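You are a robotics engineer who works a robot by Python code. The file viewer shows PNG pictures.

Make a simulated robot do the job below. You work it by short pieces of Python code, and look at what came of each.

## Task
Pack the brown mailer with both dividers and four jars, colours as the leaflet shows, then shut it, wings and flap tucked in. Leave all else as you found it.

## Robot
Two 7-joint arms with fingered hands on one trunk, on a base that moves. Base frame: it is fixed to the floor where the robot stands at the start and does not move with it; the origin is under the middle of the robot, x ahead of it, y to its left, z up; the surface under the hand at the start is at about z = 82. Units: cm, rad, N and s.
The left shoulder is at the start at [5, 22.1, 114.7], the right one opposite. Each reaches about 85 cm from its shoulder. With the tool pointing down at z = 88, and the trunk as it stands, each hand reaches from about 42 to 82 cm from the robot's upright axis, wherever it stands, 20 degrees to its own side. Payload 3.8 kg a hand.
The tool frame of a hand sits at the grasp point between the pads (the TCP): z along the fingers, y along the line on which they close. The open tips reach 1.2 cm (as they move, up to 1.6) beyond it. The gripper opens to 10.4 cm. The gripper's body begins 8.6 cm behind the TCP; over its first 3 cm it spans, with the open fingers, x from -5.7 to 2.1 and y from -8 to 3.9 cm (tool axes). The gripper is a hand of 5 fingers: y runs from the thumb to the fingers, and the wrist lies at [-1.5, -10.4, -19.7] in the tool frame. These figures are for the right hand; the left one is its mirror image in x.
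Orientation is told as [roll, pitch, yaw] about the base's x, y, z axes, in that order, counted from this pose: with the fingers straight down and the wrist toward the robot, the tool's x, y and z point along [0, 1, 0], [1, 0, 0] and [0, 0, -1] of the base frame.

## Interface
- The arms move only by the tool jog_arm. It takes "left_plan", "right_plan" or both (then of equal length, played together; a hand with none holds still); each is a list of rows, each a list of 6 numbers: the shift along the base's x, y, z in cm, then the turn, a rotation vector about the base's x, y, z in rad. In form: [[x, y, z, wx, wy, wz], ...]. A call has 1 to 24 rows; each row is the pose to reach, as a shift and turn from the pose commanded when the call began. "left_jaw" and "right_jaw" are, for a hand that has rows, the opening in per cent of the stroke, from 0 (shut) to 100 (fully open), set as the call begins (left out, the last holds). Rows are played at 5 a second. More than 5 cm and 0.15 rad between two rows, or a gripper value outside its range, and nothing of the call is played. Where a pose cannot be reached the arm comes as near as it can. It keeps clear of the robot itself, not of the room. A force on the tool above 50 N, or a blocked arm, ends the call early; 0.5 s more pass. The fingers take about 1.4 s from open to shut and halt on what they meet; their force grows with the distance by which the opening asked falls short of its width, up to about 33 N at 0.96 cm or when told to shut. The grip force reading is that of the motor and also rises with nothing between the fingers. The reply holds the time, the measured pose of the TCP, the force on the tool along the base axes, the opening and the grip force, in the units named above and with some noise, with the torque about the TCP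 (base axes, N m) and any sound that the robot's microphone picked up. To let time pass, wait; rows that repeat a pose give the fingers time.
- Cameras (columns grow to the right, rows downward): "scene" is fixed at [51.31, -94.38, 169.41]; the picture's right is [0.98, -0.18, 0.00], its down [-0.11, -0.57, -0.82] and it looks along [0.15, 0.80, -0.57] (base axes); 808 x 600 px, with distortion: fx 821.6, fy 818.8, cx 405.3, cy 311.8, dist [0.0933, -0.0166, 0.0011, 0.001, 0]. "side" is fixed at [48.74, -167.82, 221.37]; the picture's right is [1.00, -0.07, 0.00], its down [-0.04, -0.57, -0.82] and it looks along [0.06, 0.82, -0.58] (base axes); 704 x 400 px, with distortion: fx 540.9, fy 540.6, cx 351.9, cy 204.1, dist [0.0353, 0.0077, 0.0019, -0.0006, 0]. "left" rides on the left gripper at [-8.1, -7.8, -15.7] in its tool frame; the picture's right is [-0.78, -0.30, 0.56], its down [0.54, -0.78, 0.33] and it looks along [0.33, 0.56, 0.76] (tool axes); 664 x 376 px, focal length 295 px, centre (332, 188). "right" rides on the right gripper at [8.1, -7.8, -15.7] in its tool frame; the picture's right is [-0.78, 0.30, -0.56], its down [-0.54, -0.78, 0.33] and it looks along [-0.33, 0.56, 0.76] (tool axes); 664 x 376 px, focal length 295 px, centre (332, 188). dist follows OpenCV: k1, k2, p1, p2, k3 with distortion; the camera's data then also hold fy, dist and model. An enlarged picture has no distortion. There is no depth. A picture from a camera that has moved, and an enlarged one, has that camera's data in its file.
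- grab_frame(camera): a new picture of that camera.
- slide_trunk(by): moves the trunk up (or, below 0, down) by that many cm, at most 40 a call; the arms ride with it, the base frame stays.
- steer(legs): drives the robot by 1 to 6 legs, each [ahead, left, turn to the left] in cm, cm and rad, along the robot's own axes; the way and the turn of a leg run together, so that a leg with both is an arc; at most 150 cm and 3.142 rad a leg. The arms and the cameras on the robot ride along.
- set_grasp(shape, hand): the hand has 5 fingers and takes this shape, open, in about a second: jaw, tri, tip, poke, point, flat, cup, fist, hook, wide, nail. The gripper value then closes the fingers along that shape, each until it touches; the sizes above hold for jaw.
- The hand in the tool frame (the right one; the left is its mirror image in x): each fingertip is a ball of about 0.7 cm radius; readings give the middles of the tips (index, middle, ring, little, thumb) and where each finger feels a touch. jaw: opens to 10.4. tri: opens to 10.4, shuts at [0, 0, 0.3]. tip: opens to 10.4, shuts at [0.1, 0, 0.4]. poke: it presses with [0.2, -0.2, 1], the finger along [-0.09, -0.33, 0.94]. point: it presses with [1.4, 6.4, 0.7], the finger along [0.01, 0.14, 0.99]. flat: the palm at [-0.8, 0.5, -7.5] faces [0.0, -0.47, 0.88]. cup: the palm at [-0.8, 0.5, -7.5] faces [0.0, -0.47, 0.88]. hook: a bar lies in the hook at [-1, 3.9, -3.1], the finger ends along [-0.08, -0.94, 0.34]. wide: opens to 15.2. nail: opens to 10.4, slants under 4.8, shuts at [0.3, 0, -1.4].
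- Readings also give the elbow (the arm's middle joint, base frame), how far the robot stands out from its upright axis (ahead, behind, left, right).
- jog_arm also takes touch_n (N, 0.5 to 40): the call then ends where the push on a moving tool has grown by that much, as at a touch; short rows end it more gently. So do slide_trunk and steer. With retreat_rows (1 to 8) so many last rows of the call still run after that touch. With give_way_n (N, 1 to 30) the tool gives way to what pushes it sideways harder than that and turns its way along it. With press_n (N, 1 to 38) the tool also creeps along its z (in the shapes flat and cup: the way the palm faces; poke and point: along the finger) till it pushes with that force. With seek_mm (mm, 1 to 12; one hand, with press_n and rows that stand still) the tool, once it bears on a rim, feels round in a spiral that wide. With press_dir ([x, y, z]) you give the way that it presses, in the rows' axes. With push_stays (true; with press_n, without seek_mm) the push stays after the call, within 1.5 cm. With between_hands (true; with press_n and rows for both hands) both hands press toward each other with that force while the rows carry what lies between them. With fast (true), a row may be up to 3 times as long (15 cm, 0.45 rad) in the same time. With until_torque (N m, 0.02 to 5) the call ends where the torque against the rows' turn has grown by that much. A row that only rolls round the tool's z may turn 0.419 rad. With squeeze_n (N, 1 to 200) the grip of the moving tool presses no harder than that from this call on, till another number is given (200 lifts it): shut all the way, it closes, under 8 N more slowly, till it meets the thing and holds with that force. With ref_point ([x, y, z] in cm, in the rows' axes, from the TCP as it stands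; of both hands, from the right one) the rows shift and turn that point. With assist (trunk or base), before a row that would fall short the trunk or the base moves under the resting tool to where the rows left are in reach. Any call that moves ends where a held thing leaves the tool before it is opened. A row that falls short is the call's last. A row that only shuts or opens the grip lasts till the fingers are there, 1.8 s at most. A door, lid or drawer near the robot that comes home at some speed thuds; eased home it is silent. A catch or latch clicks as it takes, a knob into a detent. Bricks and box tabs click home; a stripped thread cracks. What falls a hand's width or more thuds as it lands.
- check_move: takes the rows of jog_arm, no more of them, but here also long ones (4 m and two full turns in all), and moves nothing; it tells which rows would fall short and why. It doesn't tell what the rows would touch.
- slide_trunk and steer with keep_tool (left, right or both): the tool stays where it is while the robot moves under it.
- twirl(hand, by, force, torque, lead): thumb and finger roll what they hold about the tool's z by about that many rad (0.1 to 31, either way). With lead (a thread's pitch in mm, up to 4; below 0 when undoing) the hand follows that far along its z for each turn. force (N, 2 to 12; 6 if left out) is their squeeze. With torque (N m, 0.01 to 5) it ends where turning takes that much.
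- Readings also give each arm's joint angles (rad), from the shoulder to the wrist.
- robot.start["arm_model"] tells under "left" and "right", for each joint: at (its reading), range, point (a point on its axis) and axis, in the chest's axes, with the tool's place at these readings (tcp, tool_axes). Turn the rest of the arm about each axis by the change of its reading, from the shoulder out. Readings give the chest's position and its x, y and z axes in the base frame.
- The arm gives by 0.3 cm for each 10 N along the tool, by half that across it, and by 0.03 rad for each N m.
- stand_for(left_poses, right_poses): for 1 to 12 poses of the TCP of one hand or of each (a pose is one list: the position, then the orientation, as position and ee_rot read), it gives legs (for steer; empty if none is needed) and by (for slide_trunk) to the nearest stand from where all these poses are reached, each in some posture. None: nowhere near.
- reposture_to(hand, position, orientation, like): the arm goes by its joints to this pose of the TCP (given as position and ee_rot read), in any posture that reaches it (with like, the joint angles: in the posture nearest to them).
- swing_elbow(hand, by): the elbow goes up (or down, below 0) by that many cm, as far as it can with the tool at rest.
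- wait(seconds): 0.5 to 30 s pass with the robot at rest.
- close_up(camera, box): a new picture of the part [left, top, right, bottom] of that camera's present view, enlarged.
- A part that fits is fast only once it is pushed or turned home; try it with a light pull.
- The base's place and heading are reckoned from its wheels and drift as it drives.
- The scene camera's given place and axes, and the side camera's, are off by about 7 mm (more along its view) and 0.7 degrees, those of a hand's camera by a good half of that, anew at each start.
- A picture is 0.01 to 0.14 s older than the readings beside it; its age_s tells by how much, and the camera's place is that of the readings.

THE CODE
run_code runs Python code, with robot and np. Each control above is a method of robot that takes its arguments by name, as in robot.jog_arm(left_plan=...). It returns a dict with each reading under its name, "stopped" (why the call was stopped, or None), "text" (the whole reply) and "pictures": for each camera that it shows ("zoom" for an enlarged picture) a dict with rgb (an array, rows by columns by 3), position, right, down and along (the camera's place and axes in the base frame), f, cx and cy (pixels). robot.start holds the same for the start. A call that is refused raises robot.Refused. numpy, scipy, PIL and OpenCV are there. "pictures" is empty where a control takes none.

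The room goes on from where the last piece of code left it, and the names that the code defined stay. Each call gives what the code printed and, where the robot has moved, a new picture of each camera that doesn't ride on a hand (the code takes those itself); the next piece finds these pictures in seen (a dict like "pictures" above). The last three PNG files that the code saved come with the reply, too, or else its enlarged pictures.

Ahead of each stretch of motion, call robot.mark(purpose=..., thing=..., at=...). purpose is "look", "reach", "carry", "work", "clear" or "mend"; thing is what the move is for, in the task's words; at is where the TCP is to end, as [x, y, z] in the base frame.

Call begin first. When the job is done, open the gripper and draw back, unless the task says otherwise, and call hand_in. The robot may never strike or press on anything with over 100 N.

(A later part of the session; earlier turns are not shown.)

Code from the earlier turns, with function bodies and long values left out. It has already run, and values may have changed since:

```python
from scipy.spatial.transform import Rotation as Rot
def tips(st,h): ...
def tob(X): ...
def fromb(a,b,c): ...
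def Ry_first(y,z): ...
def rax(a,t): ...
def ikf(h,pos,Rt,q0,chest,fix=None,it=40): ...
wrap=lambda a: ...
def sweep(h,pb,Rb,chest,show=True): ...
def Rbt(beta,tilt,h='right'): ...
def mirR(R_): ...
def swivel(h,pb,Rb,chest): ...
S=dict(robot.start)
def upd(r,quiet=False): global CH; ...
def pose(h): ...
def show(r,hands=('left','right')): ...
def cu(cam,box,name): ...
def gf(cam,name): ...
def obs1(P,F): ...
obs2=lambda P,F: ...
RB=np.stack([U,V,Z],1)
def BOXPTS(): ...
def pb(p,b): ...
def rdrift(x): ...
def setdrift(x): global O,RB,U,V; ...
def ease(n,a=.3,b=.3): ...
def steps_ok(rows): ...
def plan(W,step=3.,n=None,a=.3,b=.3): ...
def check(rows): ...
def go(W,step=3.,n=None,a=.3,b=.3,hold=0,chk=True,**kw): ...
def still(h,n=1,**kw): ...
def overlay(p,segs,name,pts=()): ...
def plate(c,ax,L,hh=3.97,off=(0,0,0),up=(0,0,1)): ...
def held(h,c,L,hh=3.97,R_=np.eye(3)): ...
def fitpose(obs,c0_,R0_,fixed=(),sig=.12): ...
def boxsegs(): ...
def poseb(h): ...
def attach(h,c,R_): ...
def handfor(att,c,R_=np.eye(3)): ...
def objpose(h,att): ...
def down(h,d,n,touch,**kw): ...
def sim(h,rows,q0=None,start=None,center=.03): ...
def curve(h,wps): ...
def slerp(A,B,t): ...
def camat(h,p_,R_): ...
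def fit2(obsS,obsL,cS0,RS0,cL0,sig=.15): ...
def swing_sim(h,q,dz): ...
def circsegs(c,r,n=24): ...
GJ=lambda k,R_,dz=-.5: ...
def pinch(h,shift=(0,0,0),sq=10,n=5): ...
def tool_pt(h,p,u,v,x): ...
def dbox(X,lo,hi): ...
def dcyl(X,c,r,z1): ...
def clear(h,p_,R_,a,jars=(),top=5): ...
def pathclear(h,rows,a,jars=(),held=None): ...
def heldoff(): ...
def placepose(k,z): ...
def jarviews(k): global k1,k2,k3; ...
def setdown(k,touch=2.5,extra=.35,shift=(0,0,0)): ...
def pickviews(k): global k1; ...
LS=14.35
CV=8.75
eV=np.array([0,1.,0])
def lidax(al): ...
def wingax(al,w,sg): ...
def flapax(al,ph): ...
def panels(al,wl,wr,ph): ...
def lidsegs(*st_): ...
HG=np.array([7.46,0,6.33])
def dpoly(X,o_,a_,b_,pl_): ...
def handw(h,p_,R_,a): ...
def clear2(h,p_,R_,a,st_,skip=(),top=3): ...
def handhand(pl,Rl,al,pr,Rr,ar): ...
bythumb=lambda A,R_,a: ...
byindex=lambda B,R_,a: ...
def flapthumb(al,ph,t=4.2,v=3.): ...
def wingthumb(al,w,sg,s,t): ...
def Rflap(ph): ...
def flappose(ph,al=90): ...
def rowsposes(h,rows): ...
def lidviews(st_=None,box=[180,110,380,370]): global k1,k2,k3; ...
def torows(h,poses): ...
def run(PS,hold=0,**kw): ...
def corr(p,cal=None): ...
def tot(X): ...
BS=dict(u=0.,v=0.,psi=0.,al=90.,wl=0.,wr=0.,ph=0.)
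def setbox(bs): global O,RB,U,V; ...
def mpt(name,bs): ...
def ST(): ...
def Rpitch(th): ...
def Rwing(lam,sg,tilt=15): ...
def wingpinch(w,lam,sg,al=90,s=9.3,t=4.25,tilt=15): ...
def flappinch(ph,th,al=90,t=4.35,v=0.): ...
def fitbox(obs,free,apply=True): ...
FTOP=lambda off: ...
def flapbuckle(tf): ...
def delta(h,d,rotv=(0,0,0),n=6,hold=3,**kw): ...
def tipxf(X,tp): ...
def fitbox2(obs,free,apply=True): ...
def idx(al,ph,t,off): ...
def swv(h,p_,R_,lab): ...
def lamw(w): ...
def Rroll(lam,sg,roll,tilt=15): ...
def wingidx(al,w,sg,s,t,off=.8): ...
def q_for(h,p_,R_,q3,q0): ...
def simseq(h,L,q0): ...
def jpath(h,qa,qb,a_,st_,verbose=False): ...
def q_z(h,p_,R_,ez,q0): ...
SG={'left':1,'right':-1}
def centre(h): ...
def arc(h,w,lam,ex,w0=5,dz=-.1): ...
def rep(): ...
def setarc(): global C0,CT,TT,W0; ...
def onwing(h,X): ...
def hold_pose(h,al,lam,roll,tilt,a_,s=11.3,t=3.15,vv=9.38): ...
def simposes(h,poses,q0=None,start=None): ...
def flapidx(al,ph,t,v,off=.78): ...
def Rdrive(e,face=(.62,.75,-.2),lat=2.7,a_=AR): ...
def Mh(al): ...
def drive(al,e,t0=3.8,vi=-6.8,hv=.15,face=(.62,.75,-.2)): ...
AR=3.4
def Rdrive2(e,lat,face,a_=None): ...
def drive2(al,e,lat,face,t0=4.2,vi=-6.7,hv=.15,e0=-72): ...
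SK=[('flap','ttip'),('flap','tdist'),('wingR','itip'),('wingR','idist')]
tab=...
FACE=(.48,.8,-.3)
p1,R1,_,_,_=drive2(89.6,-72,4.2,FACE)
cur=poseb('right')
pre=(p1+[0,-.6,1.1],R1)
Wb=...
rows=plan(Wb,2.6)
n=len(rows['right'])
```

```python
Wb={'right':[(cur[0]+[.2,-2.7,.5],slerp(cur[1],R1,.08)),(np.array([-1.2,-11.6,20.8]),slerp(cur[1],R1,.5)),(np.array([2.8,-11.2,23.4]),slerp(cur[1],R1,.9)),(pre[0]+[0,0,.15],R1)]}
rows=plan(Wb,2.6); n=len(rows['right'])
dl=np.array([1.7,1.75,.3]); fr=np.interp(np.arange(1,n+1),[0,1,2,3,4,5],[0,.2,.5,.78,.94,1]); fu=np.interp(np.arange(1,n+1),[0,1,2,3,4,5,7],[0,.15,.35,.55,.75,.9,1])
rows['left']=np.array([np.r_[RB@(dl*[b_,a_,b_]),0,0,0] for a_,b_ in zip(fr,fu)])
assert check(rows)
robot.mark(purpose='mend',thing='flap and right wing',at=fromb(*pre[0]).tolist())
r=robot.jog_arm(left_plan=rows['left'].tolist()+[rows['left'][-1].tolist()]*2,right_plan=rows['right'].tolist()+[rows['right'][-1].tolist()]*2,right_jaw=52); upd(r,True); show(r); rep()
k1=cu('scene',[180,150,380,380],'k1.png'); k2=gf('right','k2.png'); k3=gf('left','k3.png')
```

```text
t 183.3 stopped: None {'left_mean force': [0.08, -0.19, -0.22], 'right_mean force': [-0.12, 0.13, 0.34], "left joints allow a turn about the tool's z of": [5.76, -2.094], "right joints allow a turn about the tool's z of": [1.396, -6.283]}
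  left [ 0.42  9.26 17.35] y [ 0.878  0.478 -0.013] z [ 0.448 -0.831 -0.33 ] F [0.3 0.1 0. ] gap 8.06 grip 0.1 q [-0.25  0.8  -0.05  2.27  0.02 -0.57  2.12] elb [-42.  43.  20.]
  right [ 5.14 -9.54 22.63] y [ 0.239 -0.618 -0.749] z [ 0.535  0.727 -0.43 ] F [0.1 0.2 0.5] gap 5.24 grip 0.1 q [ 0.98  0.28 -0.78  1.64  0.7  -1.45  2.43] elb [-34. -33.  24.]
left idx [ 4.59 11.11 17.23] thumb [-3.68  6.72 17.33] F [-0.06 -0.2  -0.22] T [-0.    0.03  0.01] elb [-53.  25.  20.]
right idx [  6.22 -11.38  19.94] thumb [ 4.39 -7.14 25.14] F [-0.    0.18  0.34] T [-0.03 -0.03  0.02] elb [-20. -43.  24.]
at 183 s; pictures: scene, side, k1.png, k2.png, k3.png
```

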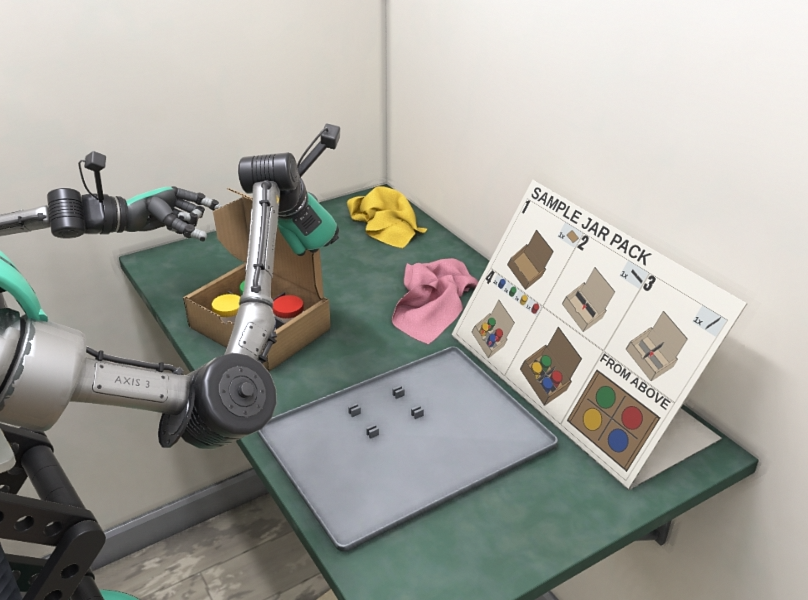

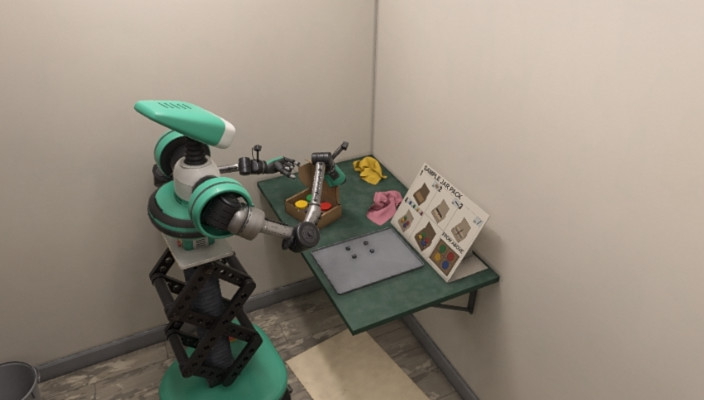

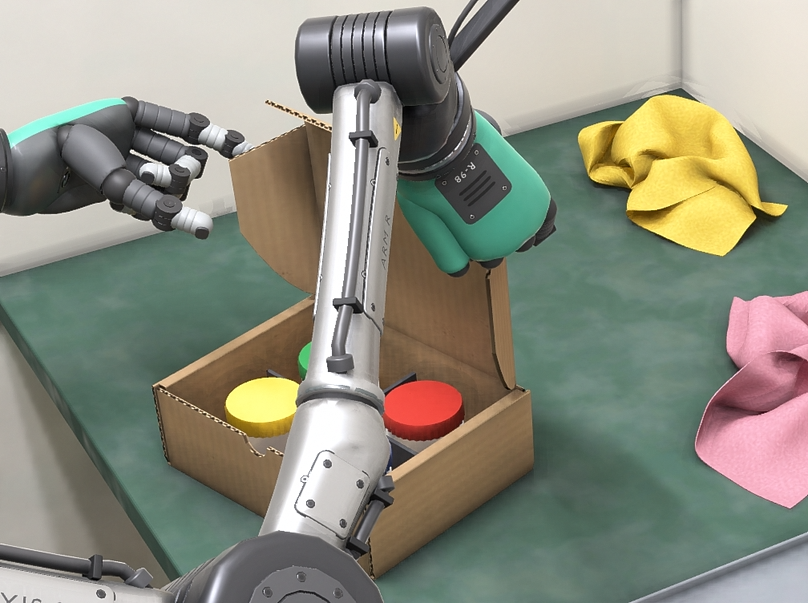

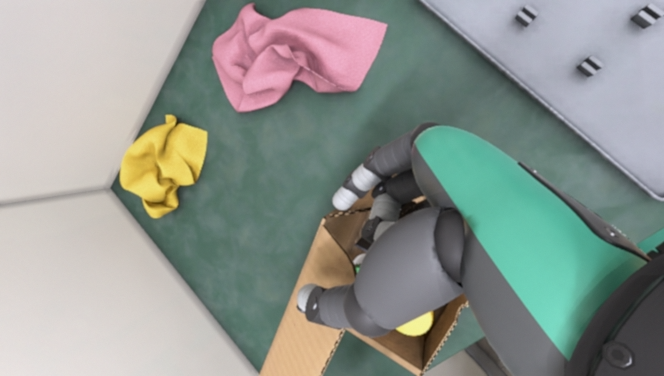

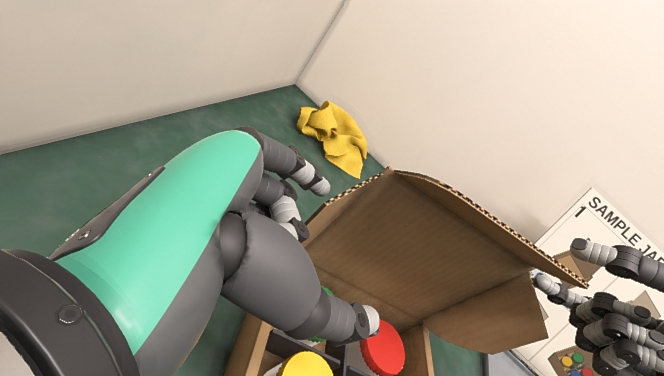

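```python
print(dict(BS))
obs=[(k1,'FRb',375,579),(k1,'BRb',534,467),(k1,'BRt',530,391),(k1,'FLt',152,385),(k1,'FLb',168,462),
(k1,('wl',11.8,5.35),230,160),(k1,('wl',6.3,5.4),241,233),(k1,('wl',13.7,.15),305,124),(k1,('wr',6.3,5.4),495,352),(k1,FTOP(0),300,117),
(k2,('lid',LS,-CV),322,220),(k2,'FLt',422,373),(k2,FTOP(0),333,355),
(k3,('wl',11.8,5.35),324,204),(k3,('lid',LS,CV),388,168),(k3,('wr',11.8,5.35),548,343),(k3,('wr',6.3,5.4),485,354),(k3,('wr',13.7,.15),528,271),(k3,FTOP(0),470,200),(k3,FTOP(0),560,262)]
BS['wl']=BS['wr']=55
fitbox2(obs,['u','v','psi','al','wl','wr','ph'],apply=True)
lidviews(ST(),[180,150,380,380])
for h in SG: print(h,'index',tob(tips(S,h)[0]),onwing(h,tob(tips(S,h)[0])))
rep()
```

```text
{'u': 0.8281153416380111, 'v': -0.6966687567033076, 'psi': 19.69316577895235, 'al': 86.69819408550585, 'wl': 89.09488399599341, 'wr': 99.86146656191671, 'ph': 50.62206191345683, 'tip': 0}
{'u': (0.93, 0.06), 'v': (-1.76, 0.07), 'psi': (19.74, 0.27), 'al': (87.85, 0.43), 'wl': (53.21, 1.53), 'wr': (58.26, 1.83), 'ph': (50.99, 1.13)} [ 0.6  0.2  0.9  0.5  0.7 -0.1  0.3 -0.2 -0.7 -0.2 -0.9  0.6 -0.3 -0.6
 -1.   0.2 -1.   0.8 -0.2  0.9  0.4 -1.6  2.9 -1.4  0.7 -0.3  0.3 -0.9
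  0.5 -3.   4.3 -0.5  1.7  0.   0.2  0.8]
left index [ 4.86 12.14 17.23] [10.99  3.78  1.4 ]
right index [  6.47 -10.35  19.94] [13.64  1.25  1.11]
left idx [ 4.86 12.14 17.23] thumb [-3.42  7.75 17.33] F [-0.07 -0.2  -0.22] T [-0.    0.03  0.01] elb [-53.  25.  20.]
right idx [  6.47 -10.35  19.94] thumb [ 4.64 -6.11 25.14] F [-0.    0.18  0.34] T [-0.03 -0.03  0.02] elb [-20. -43.  24.]
at 183 s; pictures: k1.png, k2.png, k3.png
```

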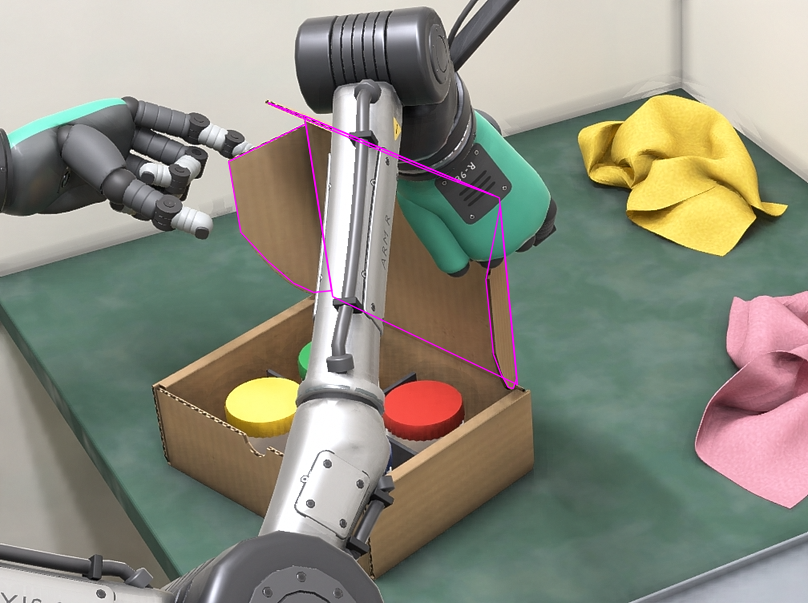

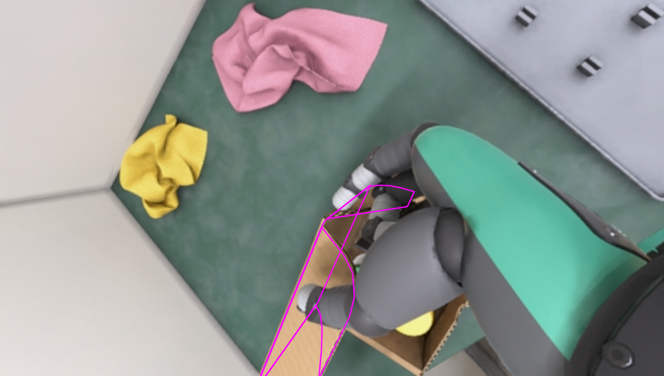

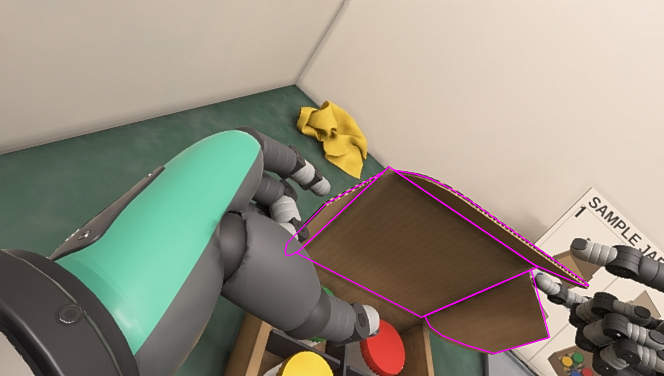

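```python
def Mh(al): return np.interp(88.5-al,[0,6,12,22,35,50,63,90],[0,.12,.2,.3,.3,.27,.24,.2])
AL=4.75
def leftwing(al,w,lam,tilt,s=10.8,t=3.3,off=.78):
    R_=Rwing(lam,1,tilt); return wingidx(al,w,1,s,t,off)-R_@[-.1,AL,.35],R_
keys=[ # al, e, lat, wl, t_l, lamL, tiltL
(88.,-72,4.3,55,3.65,29,19.5),(84,-72,4.1,62,3.55,30,21),(80,-71.5,3.75,72,3.45,31.5,22),(76,-70,3.3,82,3.35,33,23.5),(72,-68,2.9,90,3.25,34.5,25),(69,-66.5,2.75,93,3.2,35.5,26)]
Wb={'left':[],'right':[]}
for al,e,lat,wl,tl,lam,til in keys:
    p_,R_,ph,Vz,t=drive2(al,e,lat,FACE); p_=p_-[0,0,.05*Vz]; Wb['right'].append((p_,R_)); Wb['left'].append(leftwing(al,wl,lam,til,10.9,tl))
    T_=p_+R_@[.1,AR,.38]; es,n_=lidax(al); wr=np.clip(90-np.degrees((-T_[1]-9.55)/max(1,-(T_-HG)@n_)),58,95)
    print(al,'R',p_.round(1),'ph %.0f V %.1f'%(ph,Vz),'idx',np.round([(T_-HG)@es,-(T_-HG)@n_,T_[1]],2),'wr %.0f'%wr,clear2('right',p_,R_,AR,(al,wl,wr,ph),skip=SK,top=2))
    print('     L',Wb['left'][-1][0].round(1),[c for c in clear2('left',*Wb['left'][-1],AL,(al,wl,wr,ph),skip=[('wingL','itip'),('wingL','idist')],top=3) if c[1]!='wall'][:2],handhand(*Wb['left'][-1],AL,p_,R_,AR))
print(poseb('left')[0],poseb('right')[0])
for h in SG: print(simposes(h,Wb[h]))
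```

```text
88.0 R [ 4.7 -9.1 21.3] ph 53 V 0.2 idx [ 12.42   1.24 -10.96] wr 58 [(0.61, 'flap', 'tIP'), (0.84, 'wingR', 'ring')]
     L [ 0.2  9.5 17.2] [(0.97, 'wingL', 'iDIP'), (2.91, 'lid', 'itip')] (15.6, 'ttip', 'ttip')
84 R [ 3.1 -9.  20.1] ph 66 V 1.2 idx [ 11.31   2.02 -10.76] wr 58 [(0.53, 'wingR', 'iDIP'), (0.84, 'flap', 'tIP')]
     L [-0.7  9.  16.9] [(1.09, 'wingL', 'iDIP'), (2.82, 'lid', 'itip')] (14.6, 'ttip', 'ttip')
80 R [ 2.  -8.8 19. ] ph 74 V 1.8 idx [ 10.49   2.47 -10.4 ] wr 70 [(0.83, 'wingR', 'mid'), (0.98, 'flap', 'tIP')]
     L [-1.7  8.4 16.6] [(1.22, 'wingL', 'iDIP'), (2.73, 'lid', 'itip')] (13.6, 'ttip', 'ttip')
76 R [ 1.1 -8.6 18.1] ph 77 V 2.2 idx [ 9.9   2.74 -9.95] wr 82 [(1.03, 'flap', 'tIP'), (1.3, 'wingR', 'iDIP')]
     L [-2.5  7.7 16.2] [(1.28, 'wingL', 'iDIP'), (2.64, 'lid', 'itip')] (12.7, 'ttip', 'ttip')
72 R [ 0.3 -8.4 17.4] ph 79 V 2.4 idx [ 9.56  2.95 -9.55] wr 90 [(1.02, 'flap', 'tIP'), (1.46, 'wingR', 'iDIP')]
     L [-3.1  7.1 15.7] [(1.28, 'wingL', 'iDIP'), (2.55, 'lid', 'itip')] (11.9, 'ttip', 'ttip')
69 R [-0.3 -8.3 16.9] ph 80 V 2.6 idx [ 9.42  3.11 -9.39] wr 93 [(1.03, 'flap', 'tIP'), (1.5, 'wingR', 'iDIP')]
     L [-3.5  6.9 15.4] [(1.26, 'wingL', 'iDIP'), (2.51, 'lid', 'itip')] (11.4, 'ttip', 'ttip')
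[ 0.69039831 10.2913951  17.34593641] [ 5.40044561 -8.51179491 22.62593641]
[(array([-0.25,  0.71, -0.06,  2.29,  0.02, -0.6 ,  2.01]), array([-54.,  23.,  18.]), np.float64(0.0)), (array([-0.27,  0.63, -0.05,  2.32,  0.01, -0.66,  1.93]), array([-55.,  21.,  16.]), np.float64(0.0)), (array([-0.28,  0.53, -0.06,  2.35, -0.03, -0.71,  1.86]), array([-55.,  19.,  15.]), np.float64(0.0)), (array([-0.29,  0.44, -0.09,  2.38, -0.09, -0.76,  1.8 ]), array([-56.,  16.,  14.]), np.float64(0.0)), (array([-0.29,  0.37, -0.12,  2.39, -0.15, -0.8 ,  1.76]), array([-56.,  14.,  13.]), np.float64(0.0)), (array([-0.3 ,  0.32, -0.13,  2.4 , -0.19, -0.83,  1.74]), array([-56.,  13.,  13.]), np.float64(0.0))]
[(array([ 0.94,  0.3 , -0.77,  1.68,  0.67, -1.45,  2.42]), array([-21., -44.,  23.]), np.float64(0.0)), (array([ 0.86,  0.32, -0.74,  1.74,  0.67, -1.43,  2.42]), array([-22., -45.,  21.]), np.float64(0.0)), (array([ 0.79,  0.34, -0.7 ,  1.78,  0.69, -1.38,  2.39]), array([-24., -46.,  20.]), np.float64(0.0)), (array([ 0.71,  0.36, -0.66,  1.8 ,  0.74, -1.31,  2.33]), array([-25., -46.,  19.]), np.float64(0.0)), (array([ 0.64,  0.37, -0.62,  1.82,  0.78, -1.25,  2.27]), array([-27., -47.,  18.]), np.float64(0.0)), (array([ 0.6 ,  0.38, -0.6 ,  1.84,  0.79, -1.21,  2.23]), array([-28., -47.,  17.]), np.float64(0.0))]
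at 183 s; pictures: none, as the robot has not moved
```

```python
def sync(W,knots,n,a=.25,b=.3):
    out={}
    for h,w in W.items():
        ps=[poseb(h)]+list(w); x=ease(n,a,b)*knots[-1]
        from scipy.interpolate import PchipInterpolator
        Pp=PchipInterpolator(knots,np.array([p[0] for p in ps]))(x)
        rv=PchipInterpolator(knots,np.array([Rot.from_matrix(p[1]@ps[0][1].T).as_rotvec() for p in ps]))(x)
        out[h]=[(Pp[i],Rot.from_rotvec(rv[i]).as_matrix()@ps[0][1]) for i in range(n)]
    return out
PS=sync(Wb,[0,1,2.2,3.3,4.3,5.3,6.1],12)
robot.mark(purpose='work',thing='lid and wings',at=fromb(*PS['right'][-1][0]).tolist())
r=run(PS,hold=3); rep(); print(r.get('left_touch'),r.get('right_touch'))
k1=cu('scene',[170,160,370,385],'k1.png'); k2=gf('right','k2.png'); k3=gf('left','k3.png')
```

```text
t 186.8 stopped: None {'left_mean force': [-1.0, 1.31, 0.07], 'left_touch': [[-0.23, 4.28, 0.72], None, None, None, None], 'right_mean force': [0.42, -0.38, 2.5], 'right_touch': [[-0.42, 3.08, 1.16], None, None, None, [-0.08, -2.72, 0.5]], "left joints allow a turn about the tool's z of": [5.585, -1.92], "right joints allow a turn about the tool's z of": [1.571, -6.283]}
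  left [-3.45  7.04 15.5 ] y [0.814 0.581 0.006] z [ 0.524 -0.73  -0.439] F [0.3 2.1 0.3] gap 7.85 grip 0.0 q [-0.24  0.61 -0.23  2.4  -0.28 -0.88  2.08] elb [-44.  40.  16.]
  right [-0.42 -8.43 17.08] y [ 0.367 -0.402 -0.839] z [ 0.449  0.866 -0.218] F [-0.3 -1.9  2.9] gap 4.82 grip 1.0 q [ 0.65  0.45 -0.68  1.84  0.84 -1.15  2.28] elb [-42. -35.  19.]
left idx [ 0.59  9.5  15.33] thumb [-7.22  4.03 15.36] F [0.11 1.64 0.07] T [-0.01 -0.03  0.09] elb [-54.  21.  16.]
right idx [ 0.88 -9.3  14.44] thumb [-1.44 -6.9  19.82] F [ 0.07 -0.56  2.5 ] T [-0.01  0.05  0.01] elb [-27. -49.  19.]
[[-0.23, 4.28, 0.72], None, None, None, None] [[-0.42, 3.08, 1.16], None, None, None, [-0.08, -2.72, 0.5]]
at 187 s; pictures: scene, side, k1.png, k2.png, k3.png
```

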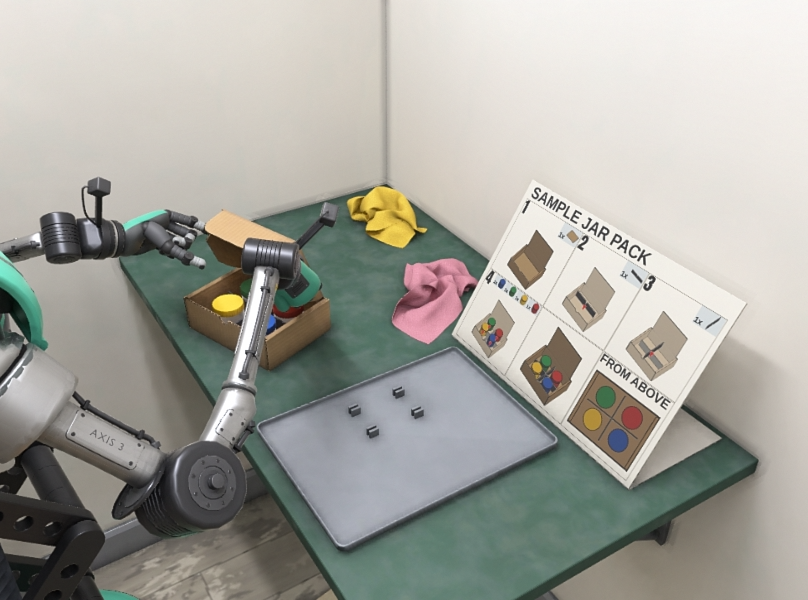

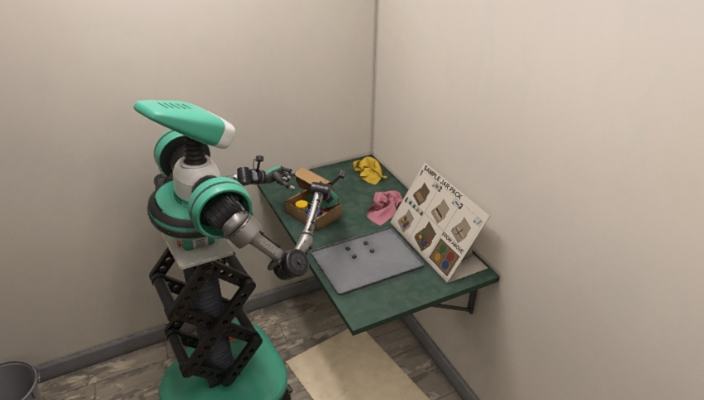

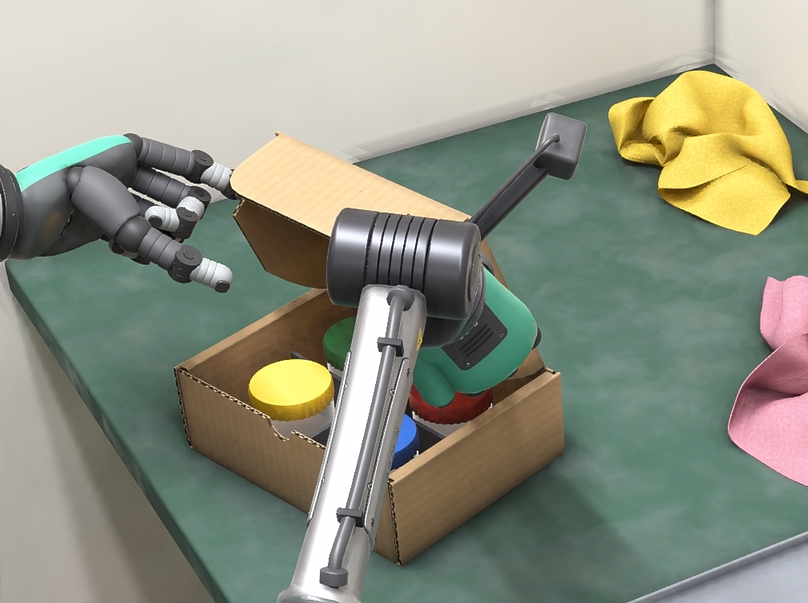

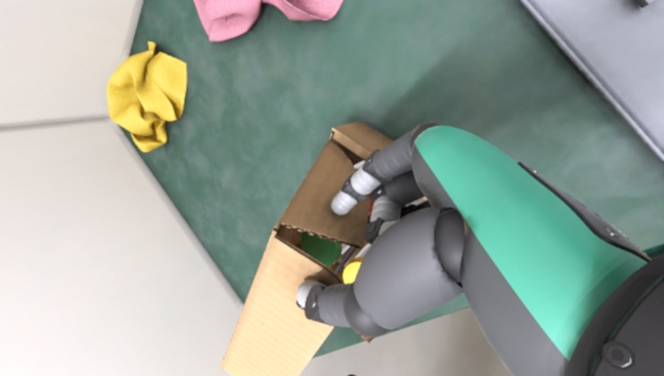

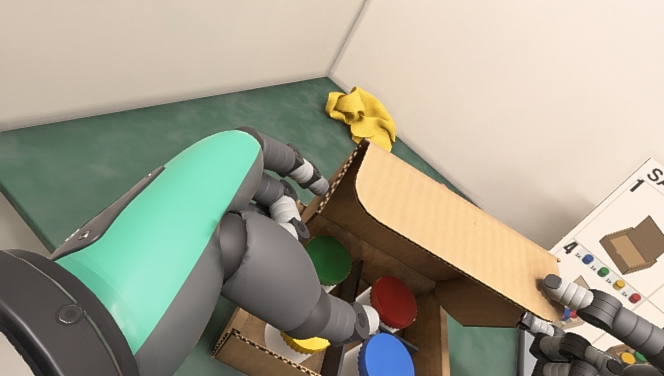

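```python
obs=[(k1,'FRt',390,481),(k1,'FRb',400,566),(k1,'BRb',564,450),(k1,'BRt',560,374),(k1,'FLt',174,368),(k1,'FLb',191,446),
(k1,('wl',11.8,5.35),234,214),(k1,('wl',6.3,5.4),265,270),(k1,('lid',LS,CV),277,133),(k1,FTOP(0),300,223),
(k2,('lid',LS,-CV),274,230),(k2,('wr',11.8,5.35),362,247),(k2,('wr',13.7,.15),282,224),(k2,FTOP(0),315,357),
(k3,('wl',11.8,5.35),318,211),(k3,('lid',LS,CV),364,140),(k3,('wr',11.8,5.35),517,328),(k3,('wr',6.3,5.4),463,326),(k3,('lid',LS,-CV),557,257),(k3,FTOP(0),440,258),(k3,FTOP(0),400,234),(k3,'FLt',211,356)]
BS['wl']=BS['wr']=92; BS['al']=69; BS['ph']=80
fitbox2(obs,['u','v','psi','al','wl','wr','ph'],apply=True)
for h in SG: print(h,'index',tob(tips(S,h)[0]),onwing(h,tob(tips(S,h)[0])))
def onflap(X):
    cr=HG+LS*lidax(BS['al'])[0]; d_,m_=flapax(BS['al'],BS['ph']); return np.round([X[1],(X-cr)@d_,(X-cr)@m_],2)
print('thumb',onflap(tob(tips(S,'right')[4])))
m1=cu('scene',[285,275,325,315],'m1.png'); m2=cu('right',[260,110,420,260],'m2.png'); m3=cu('left',[400,230,570,350],'m3.png')
```

```text
{'u': (0.88, 0.06), 'v': (-1.84, 0.07), 'psi': (19.56, 0.26), 'al': (68.73, 0.32), 'wl': (86.93, 1.32), 'wr': (95.34, 1.35), 'ph': (78.81, 1.57)} [  0.8   2.2   0.6   0.4   0.5   1.5   0.2   0.1  -0.3  -0.5  -1.6  -0.1
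  -0.8   0.6   0.5   0.6  -0.7  -0.2  -0.4  -0.8   1.5  -1.    0.4  -1.6
   1.6  -2.4  -0.9   0.6  -0.3  -0.2   0.4   0.2   0.5   0.2   1.1   2.2
  -0.1   0.1   8.6 -12.9]
left index [ 0.64  9.55 15.33] [10.86  3.13  0.63]
right index [ 0.99 -9.24 14.44] [9.9  3.03 0.78]
thumb [-6.85  3.52  0.74]
at 187 s; pictures: m1.png, m2.png, m3.png
```

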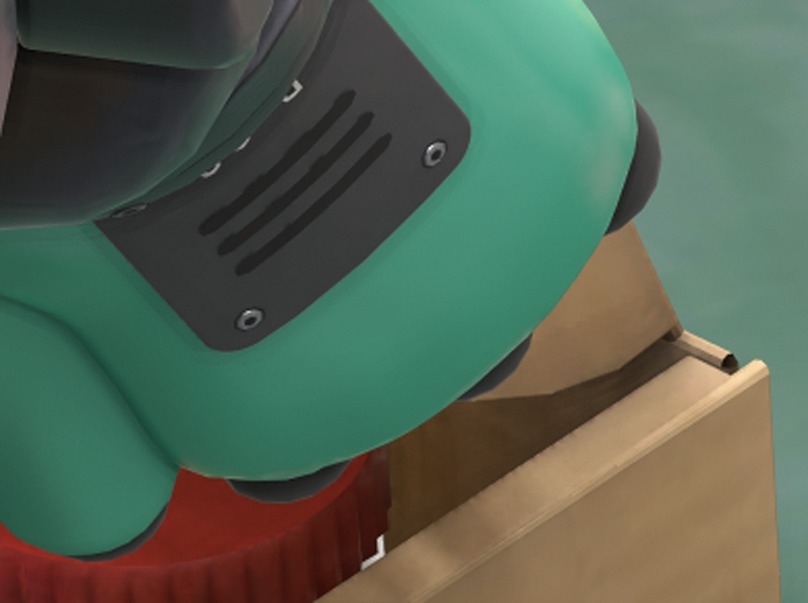

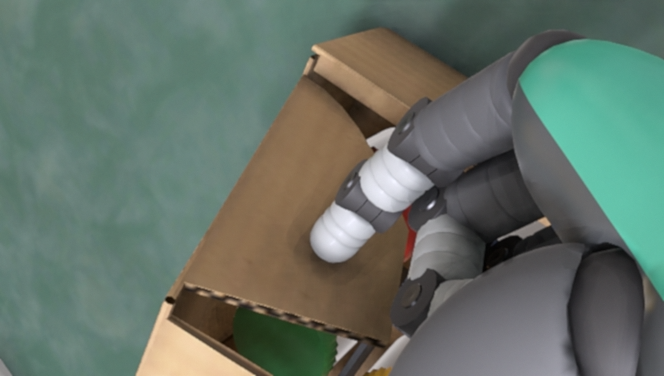

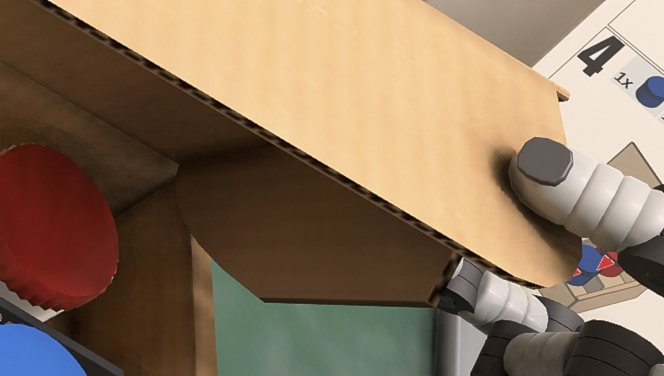

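```python
def Mh(al): return np.interp(88.5-al,[0,6,12,22,35,50,63,90],[0,.12,.18,.25,.25,.23,.21,.18])
pr0,Rr0=poseb('right'); ref=drive2(68.7,-66.5,2.75,FACE); offR=pr0-ref[0]
pl0,Rl0=poseb('left'); refL=leftwing(68.7,88,35.5,26,10.86,3.13,.7); offL=pl0-refL[0]
print(offR.round(2),offL.round(2))
keys=[(66,-64,2.75,94),(61,-59,2.78,95),(55,-53.5,2.8,94.5),(50,-49,2.85,93.5),(45,-45,2.9,92)]
Wb={'left':[],'right':[]}
for al,e,lat,wl in keys:
    p_,R_,ph,Vz,t=drive2(al,e,lat,FACE); Wb['right'].append((p_+offR,R_))
    q_,Q_=leftwing(al,wl,36,27,10.86,3.1,.7); Wb['left'].append((q_+offL,Q_))
    print(al,clear2('right',p_+offR,R_,3.2,(al,wl,93,ph),skip=SK,top=2),[c for c in clear2('left',*Wb['left'][-1],AL,(al,wl,93,ph),skip=[('wingL','itip'),('wingL','idist')],top=3) if c[1]!='wall'][:2])
PS=sync(Wb,[0,.8,1.8,3,4,5],10)
robot.mark(purpose='work',thing='lid and wings',at=fromb(*PS['right'][-1][0]).tolist())
r=run(PS,hold=3); rep(); print(r.get('left_touch'),r.get('right_touch'))
k1=cu('scene',[170,180,360,385],'k1.png'); k2=gf('right','k2.png'); k3=gf('left','k3.png')
```

```text
[ 0.09 -0.06 -0.15] [ 0.06 -0.    0.11]
66 [(0.83, 'flap', 'tIP'), (1.5, 'wingR', 'iDIP')] [(1.15, 'wingL', 'iDIP'), (2.3, 'lid', 'itip')]
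61 [(0.84, 'flap', 'tIP'), (1.54, 'wingR', 'iDIP')] [(1.13, 'wingL', 'iDIP'), (2.31, 'lid', 'itip')]
55 [(0.85, 'flap', 'tIP'), (1.59, 'wingR', 'iDIP')] [(1.13, 'wingL', 'iDIP'), (2.31, 'lid', 'itip')]
50 [(0.87, 'flap', 'tIP'), (1.65, 'wingR', 'iDIP')] [(1.13, 'wingL', 'iDIP'), (2.25, 'flap', 'mid')]
45 [(0.9, 'flap', 'tIP'), (1.71, 'wingR', 'iDIP')] [(1.14, 'wingL', 'iDIP'), (2.01, 'flap', 'mid')]
t 189.6 stopped: None {'left_mean force': [-1.26, 1.28, 0.08], 'left_touch': [[-0.2, 4.29, 0.82], None, None, None, None], 'right_mean force': [0.49, -0.97, 1.4], 'right_touch': [[-0.11, 3.06, 1.04], None, None, None, [-0.1, -2.76, 0.47]], "left joints allow a turn about the tool's z of": [5.411, -1.92], "right joints allow a turn about the tool's z of": [1.92, -6.283]}
  left [-6.44  6.77 11.95] y [ 0.81   0.587 -0.003] z [ 0.522 -0.723 -0.452] F [0.5 1.  0.7] gap 8.07 grip 0.1 q [-0.38  0.56 -0.26  2.4  -0.44 -0.82  2.13] elb [-48.  39.  16.]
  right [-4.34 -8.35 13.44] y [ 0.638 -0.429 -0.639] z [ 0.4    0.894 -0.201] F [ 0.7 -1.5  1.8] gap 5.11 grip 0.4 q [ 0.45  0.6  -0.72  1.97  0.71 -0.82  2.06] elb [-48. -38.  17.]
left idx [-2.42  9.26 11.73] thumb [-10.19   3.74  11.85] F [-0.11  1.79  0.08] T [ 0.02 -0.01  0.05] elb [-58.  19.  16.]
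right idx [-2.04 -9.42 11.22] thumb [-6.29 -6.61 15.64] F [-0.27 -1.05  1.4 ] T [ 0.02  0.04 -0.03] elb [-32. -53.  17.]
[[-0.2, 4.29, 0.82], None, None, None, None] [[-0.11, 3.06, 1.04], None, None, None, [-0.1, -2.76, 0.47]]
at 190 s; pictures: scene, side, k1.png, k2.png, k3.png
```

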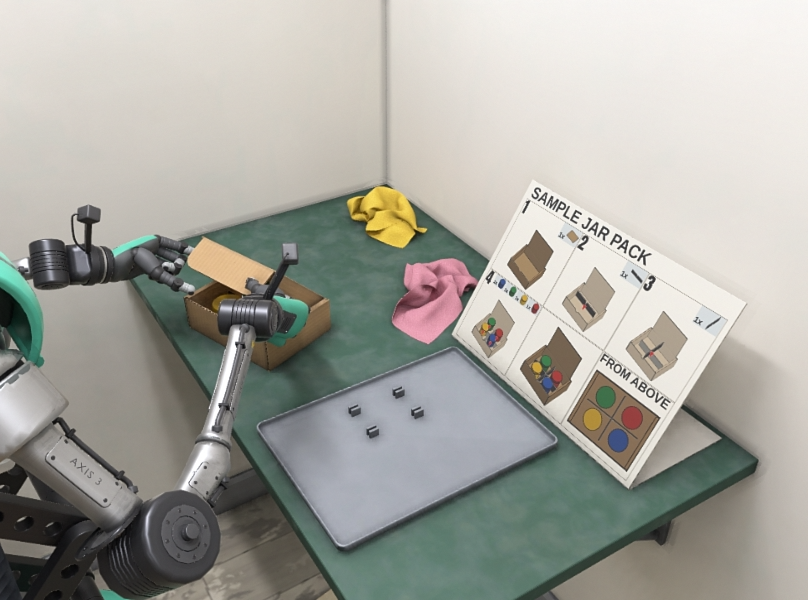

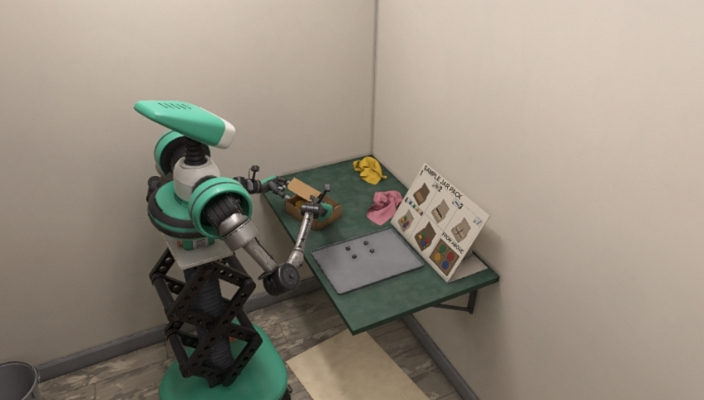

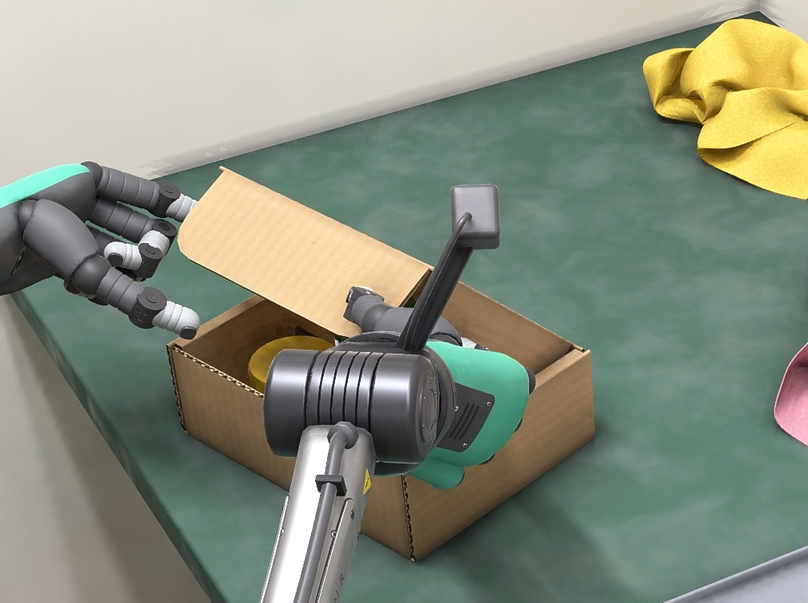

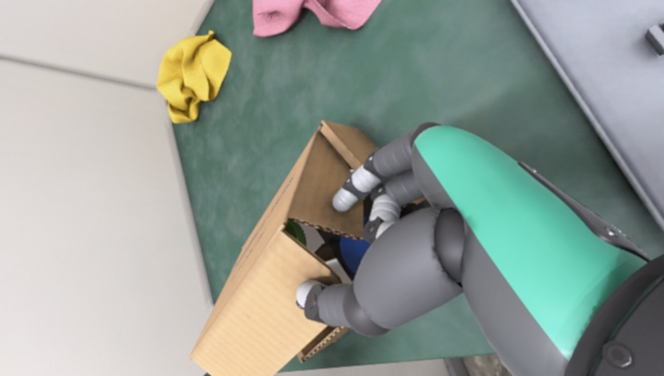

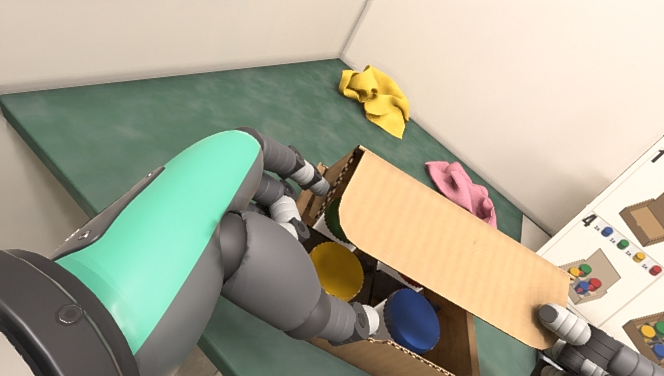

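```python
obs=[(k1,'FRb',415,561),(k1,'BRb',595,434),(k1,'BRt',591,351),(k1,'FLt',166,343),(k1,'FLb',185,432),
(k1,('lid',LS,CV),220,167),(k1,FTOP(0),260,297),(k1,FTOP(0),320,329),
(k2,('lid',LS,-CV),280,230),(k2,('wr',13.7,.15),288,220),(k2,('lid',LS,CV),190,357),(k2,FTOP(0),300,352),(k2,'BRt',323,120),
(k3,('lid',LS,CV),361,146),(k3,('lid',LS,-CV),574,277),(k3,FTOP(0),440,294),(k3,FTOP(0),400,271)]
BS['al']=45; BS['ph']=68
fitbox2(obs,['u','v','psi','al','ph'],apply=True); BS['wl']=92; BS['wr']=92
print('thumb',onflap(tob(tips(S,'right')[4])))
rep()
m2=cu('right',[260,110,420,260],'m2.png'); m3=cu('left',[270,130,400,260],'m3.png')
```

```text
{'u': (0.91, 0.06), 'v': (-1.82, 0.07), 'psi': (19.25, 0.29), 'al': (44.85, 0.32), 'ph': (71.62, 3.08)} [-0.   1.1  0.4  2.4 -0.2  0.7  0.2  0.1 -1.4 -1.2 -0.   1.  -0.6 -1.
  1.4 -2.1 -0.3 -0.  -0.7  0.6 -1.7 -0.8  0.2 -2.8 -0.  -0.7  0.8  0.2
  0.2]
thumb [-6.65  3.56  0.89]
left idx [-2.51  9.24 11.73] thumb [-10.25   3.68  11.85] F [-0.12  1.79  0.08] T [ 0.02 -0.01  0.05] elb [-58.  19.  16.]
right idx [-2.03 -9.43 11.22] thumb [-6.29 -6.65 15.64] F [-0.26 -1.05  1.4 ] T [ 0.02  0.04 -0.03] elb [-32. -53.  17.]
at 190 s; pictures: m2.png, m3.png
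```

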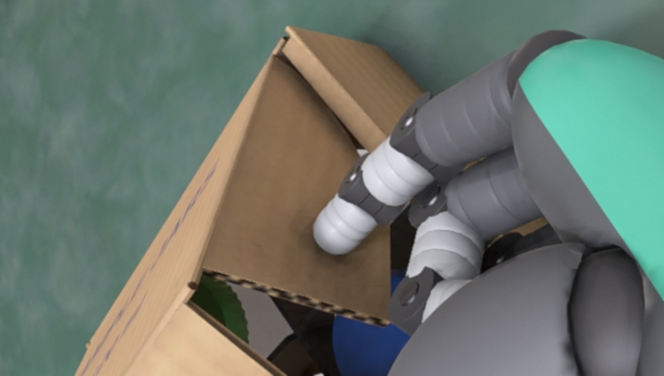

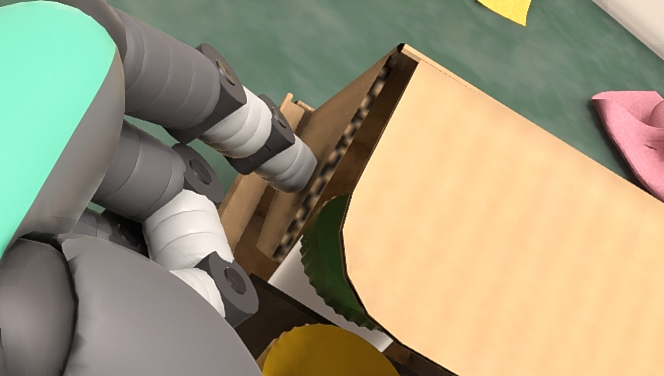

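```python
SA,VA=3.8,-2.5
def anchor(al,off=.85,tilt=52,lam=36,s=None):
    es,n_=lidax(al); R_=Rwing(lam,1,tilt); return HG+(s or SA)*es+off*n_+VA*eV-R_@[0,-AL,.25],R_
pl0,Rl0=poseb('left'); pr0,Rr0=poseb('right')
Ra_=anchor(36)[1]
WL=[(pl0+[-.4,2.6,.8],slerp(Rl0,Ra_,.05)),(np.array([-4.8,12.3,15.5]),slerp(Rl0,Ra_,.25)),(np.array([2,10,18]),slerp(Rl0,Ra_,.65)),(np.array([7.6,3.2,14]),Ra_),anchor(36,1.5)]
rows=plan({'left':WL},3.); n=len(rows['left']); print(n,check(rows),anchor(36)[0])
for i,((p_,R_),o) in enumerate(zip(rowsposes('left',rows['left']),sim('left',rows['left']))):
    print(p_.round(1),o[0].round(2),tot(fromb(*o[1])).round(0),round(o[3],3),[[c for c in clear2('left',p_,R_,AL,(al,88,88,ph),top=2) if c[1]!='wall'][0] for al,ph in((45,70),(36,66))])
```

```text
16 True [8.63771443 0.4165001  9.44825109]
[-6.6  7.1 12. ] [-0.39  0.55 -0.24  2.4  -0.42 -0.8   2.11] [-58.  19.  16.] 0.0 [(-0.1, 'wingL', 'itip'), (-0.04, 'wingL', 'itip')]
[-6.9  7.9 12.2] [-0.43  0.55 -0.2   2.42 -0.39 -0.79  2.09] [-59.  19.  16.] 0.0 [(0.73, 'wingL', 'itip'), (0.7, 'flap', 'ttip')]
[-7.   9.2 12.7] [-0.46  0.58 -0.14  2.45 -0.34 -0.79  2.07] [-60.  19.  17.] 0.0 [(2.09, 'wingL', 'itip'), (0.93, 'flap', 'ttip')]
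[-6.1 10.6 13.8] [-0.45  0.62 -0.08  2.47 -0.22 -0.84  2.02] [-59.  21.  18.] 0.0 [(1.58, 'flap', 'ttip'), (1.05, 'flap', 'ttip')]
[-4.9 12.2 15.3] [-0.41  0.69 -0.01  2.49 -0.07 -0.92  1.95] [-57.  23.  18.] 0.0 [(1.49, 'flap', 'ttip'), (1.91, 'flap', 'ttip')]
[-3.  12.5 16.7] [-0.27  0.74 -0.02  2.47  0.06 -1.06  1.89] [-54.  24.  18.] 0.0 [(1.27, 'flap', 'ttip'), (2.14, 'flap', 'ttip')]
[-0.7 11.6 17.5] [-0.08  0.74 -0.1   2.4   0.12 -1.17  1.83] [-50.  24.  18.] 0.0 [(0.65, 'flap', 'ttip'), (1.69, 'lid', 'ttip')]
[ 1.6 10.3 18. ] [ 0.11  0.72 -0.2   2.32  0.15 -1.27  1.78] [-46.  24.  18.] 0.0 [(0.55, 'flap', 'ttip'), (2.77, 'flap', 'ttip')]
[ 3.5  8.6 17.7] [ 0.26  0.66 -0.3   2.23  0.14 -1.35  1.74] [-43.  23.  17.] 0.0 [(1.56, 'lid', 'ttip'), (3.62, 'lid', 'ttip')]
[ 5.1  6.7 16.7] [ 0.36  0.6  -0.39  2.13  0.11 -1.39  1.71] [-40.  21.  17.] 0.0 [(2.0, 'lid', 'ttip'), (3.77, 'lid', 'ttip')]
[ 6.5  4.8 15.4] [ 0.44  0.53 -0.45  2.03  0.07 -1.41  1.69] [-38.  19.  17.] 0.0 [(2.05, 'lid', 'ttip'), (3.51, 'lid', 'ttip')]
[ 7.7  3.  13.8] [ 0.48  0.48 -0.5   1.93  0.03 -1.38  1.69] [-36.  18.  16.] 0.0 [(1.8, 'lid', 'ttip'), (2.96, 'lid', 'ttip')]
[ 8.4  1.8 12.3] [ 0.49  0.44 -0.52  1.87 -0.01 -1.34  1.7 ] [-36.  17.  16.] 0.0 [(1.21, 'lid', 'ttip'), (2.12, 'lid', 'ttip')]
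[ 8.8  1.  11. ] [ 0.49  0.41 -0.54  1.82 -0.04 -1.31  1.7 ] [-36.  16.  16.] 0.0 [(0.38, 'flap', 'wrist'), (1.34, 'lid', 'ttip')]
[ 9.   0.6 10.3] [ 0.49  0.39 -0.54  1.8  -0.06 -1.29  1.71] [-36.  16.  16.] 0.0 [(-0.25, 'flap', 'wrist'), (0.82, 'lid', 'ttip')]
[ 9.   0.4 10. ] [ 0.49  0.39 -0.54  1.79 -0.06 -1.29  1.71] [-36.  15.  16.] 0.0 [(-0.48, 'flap', 'wrist'), (0.61, 'lid', 'ttip')]
at 190 s; pictures: scene, side
```

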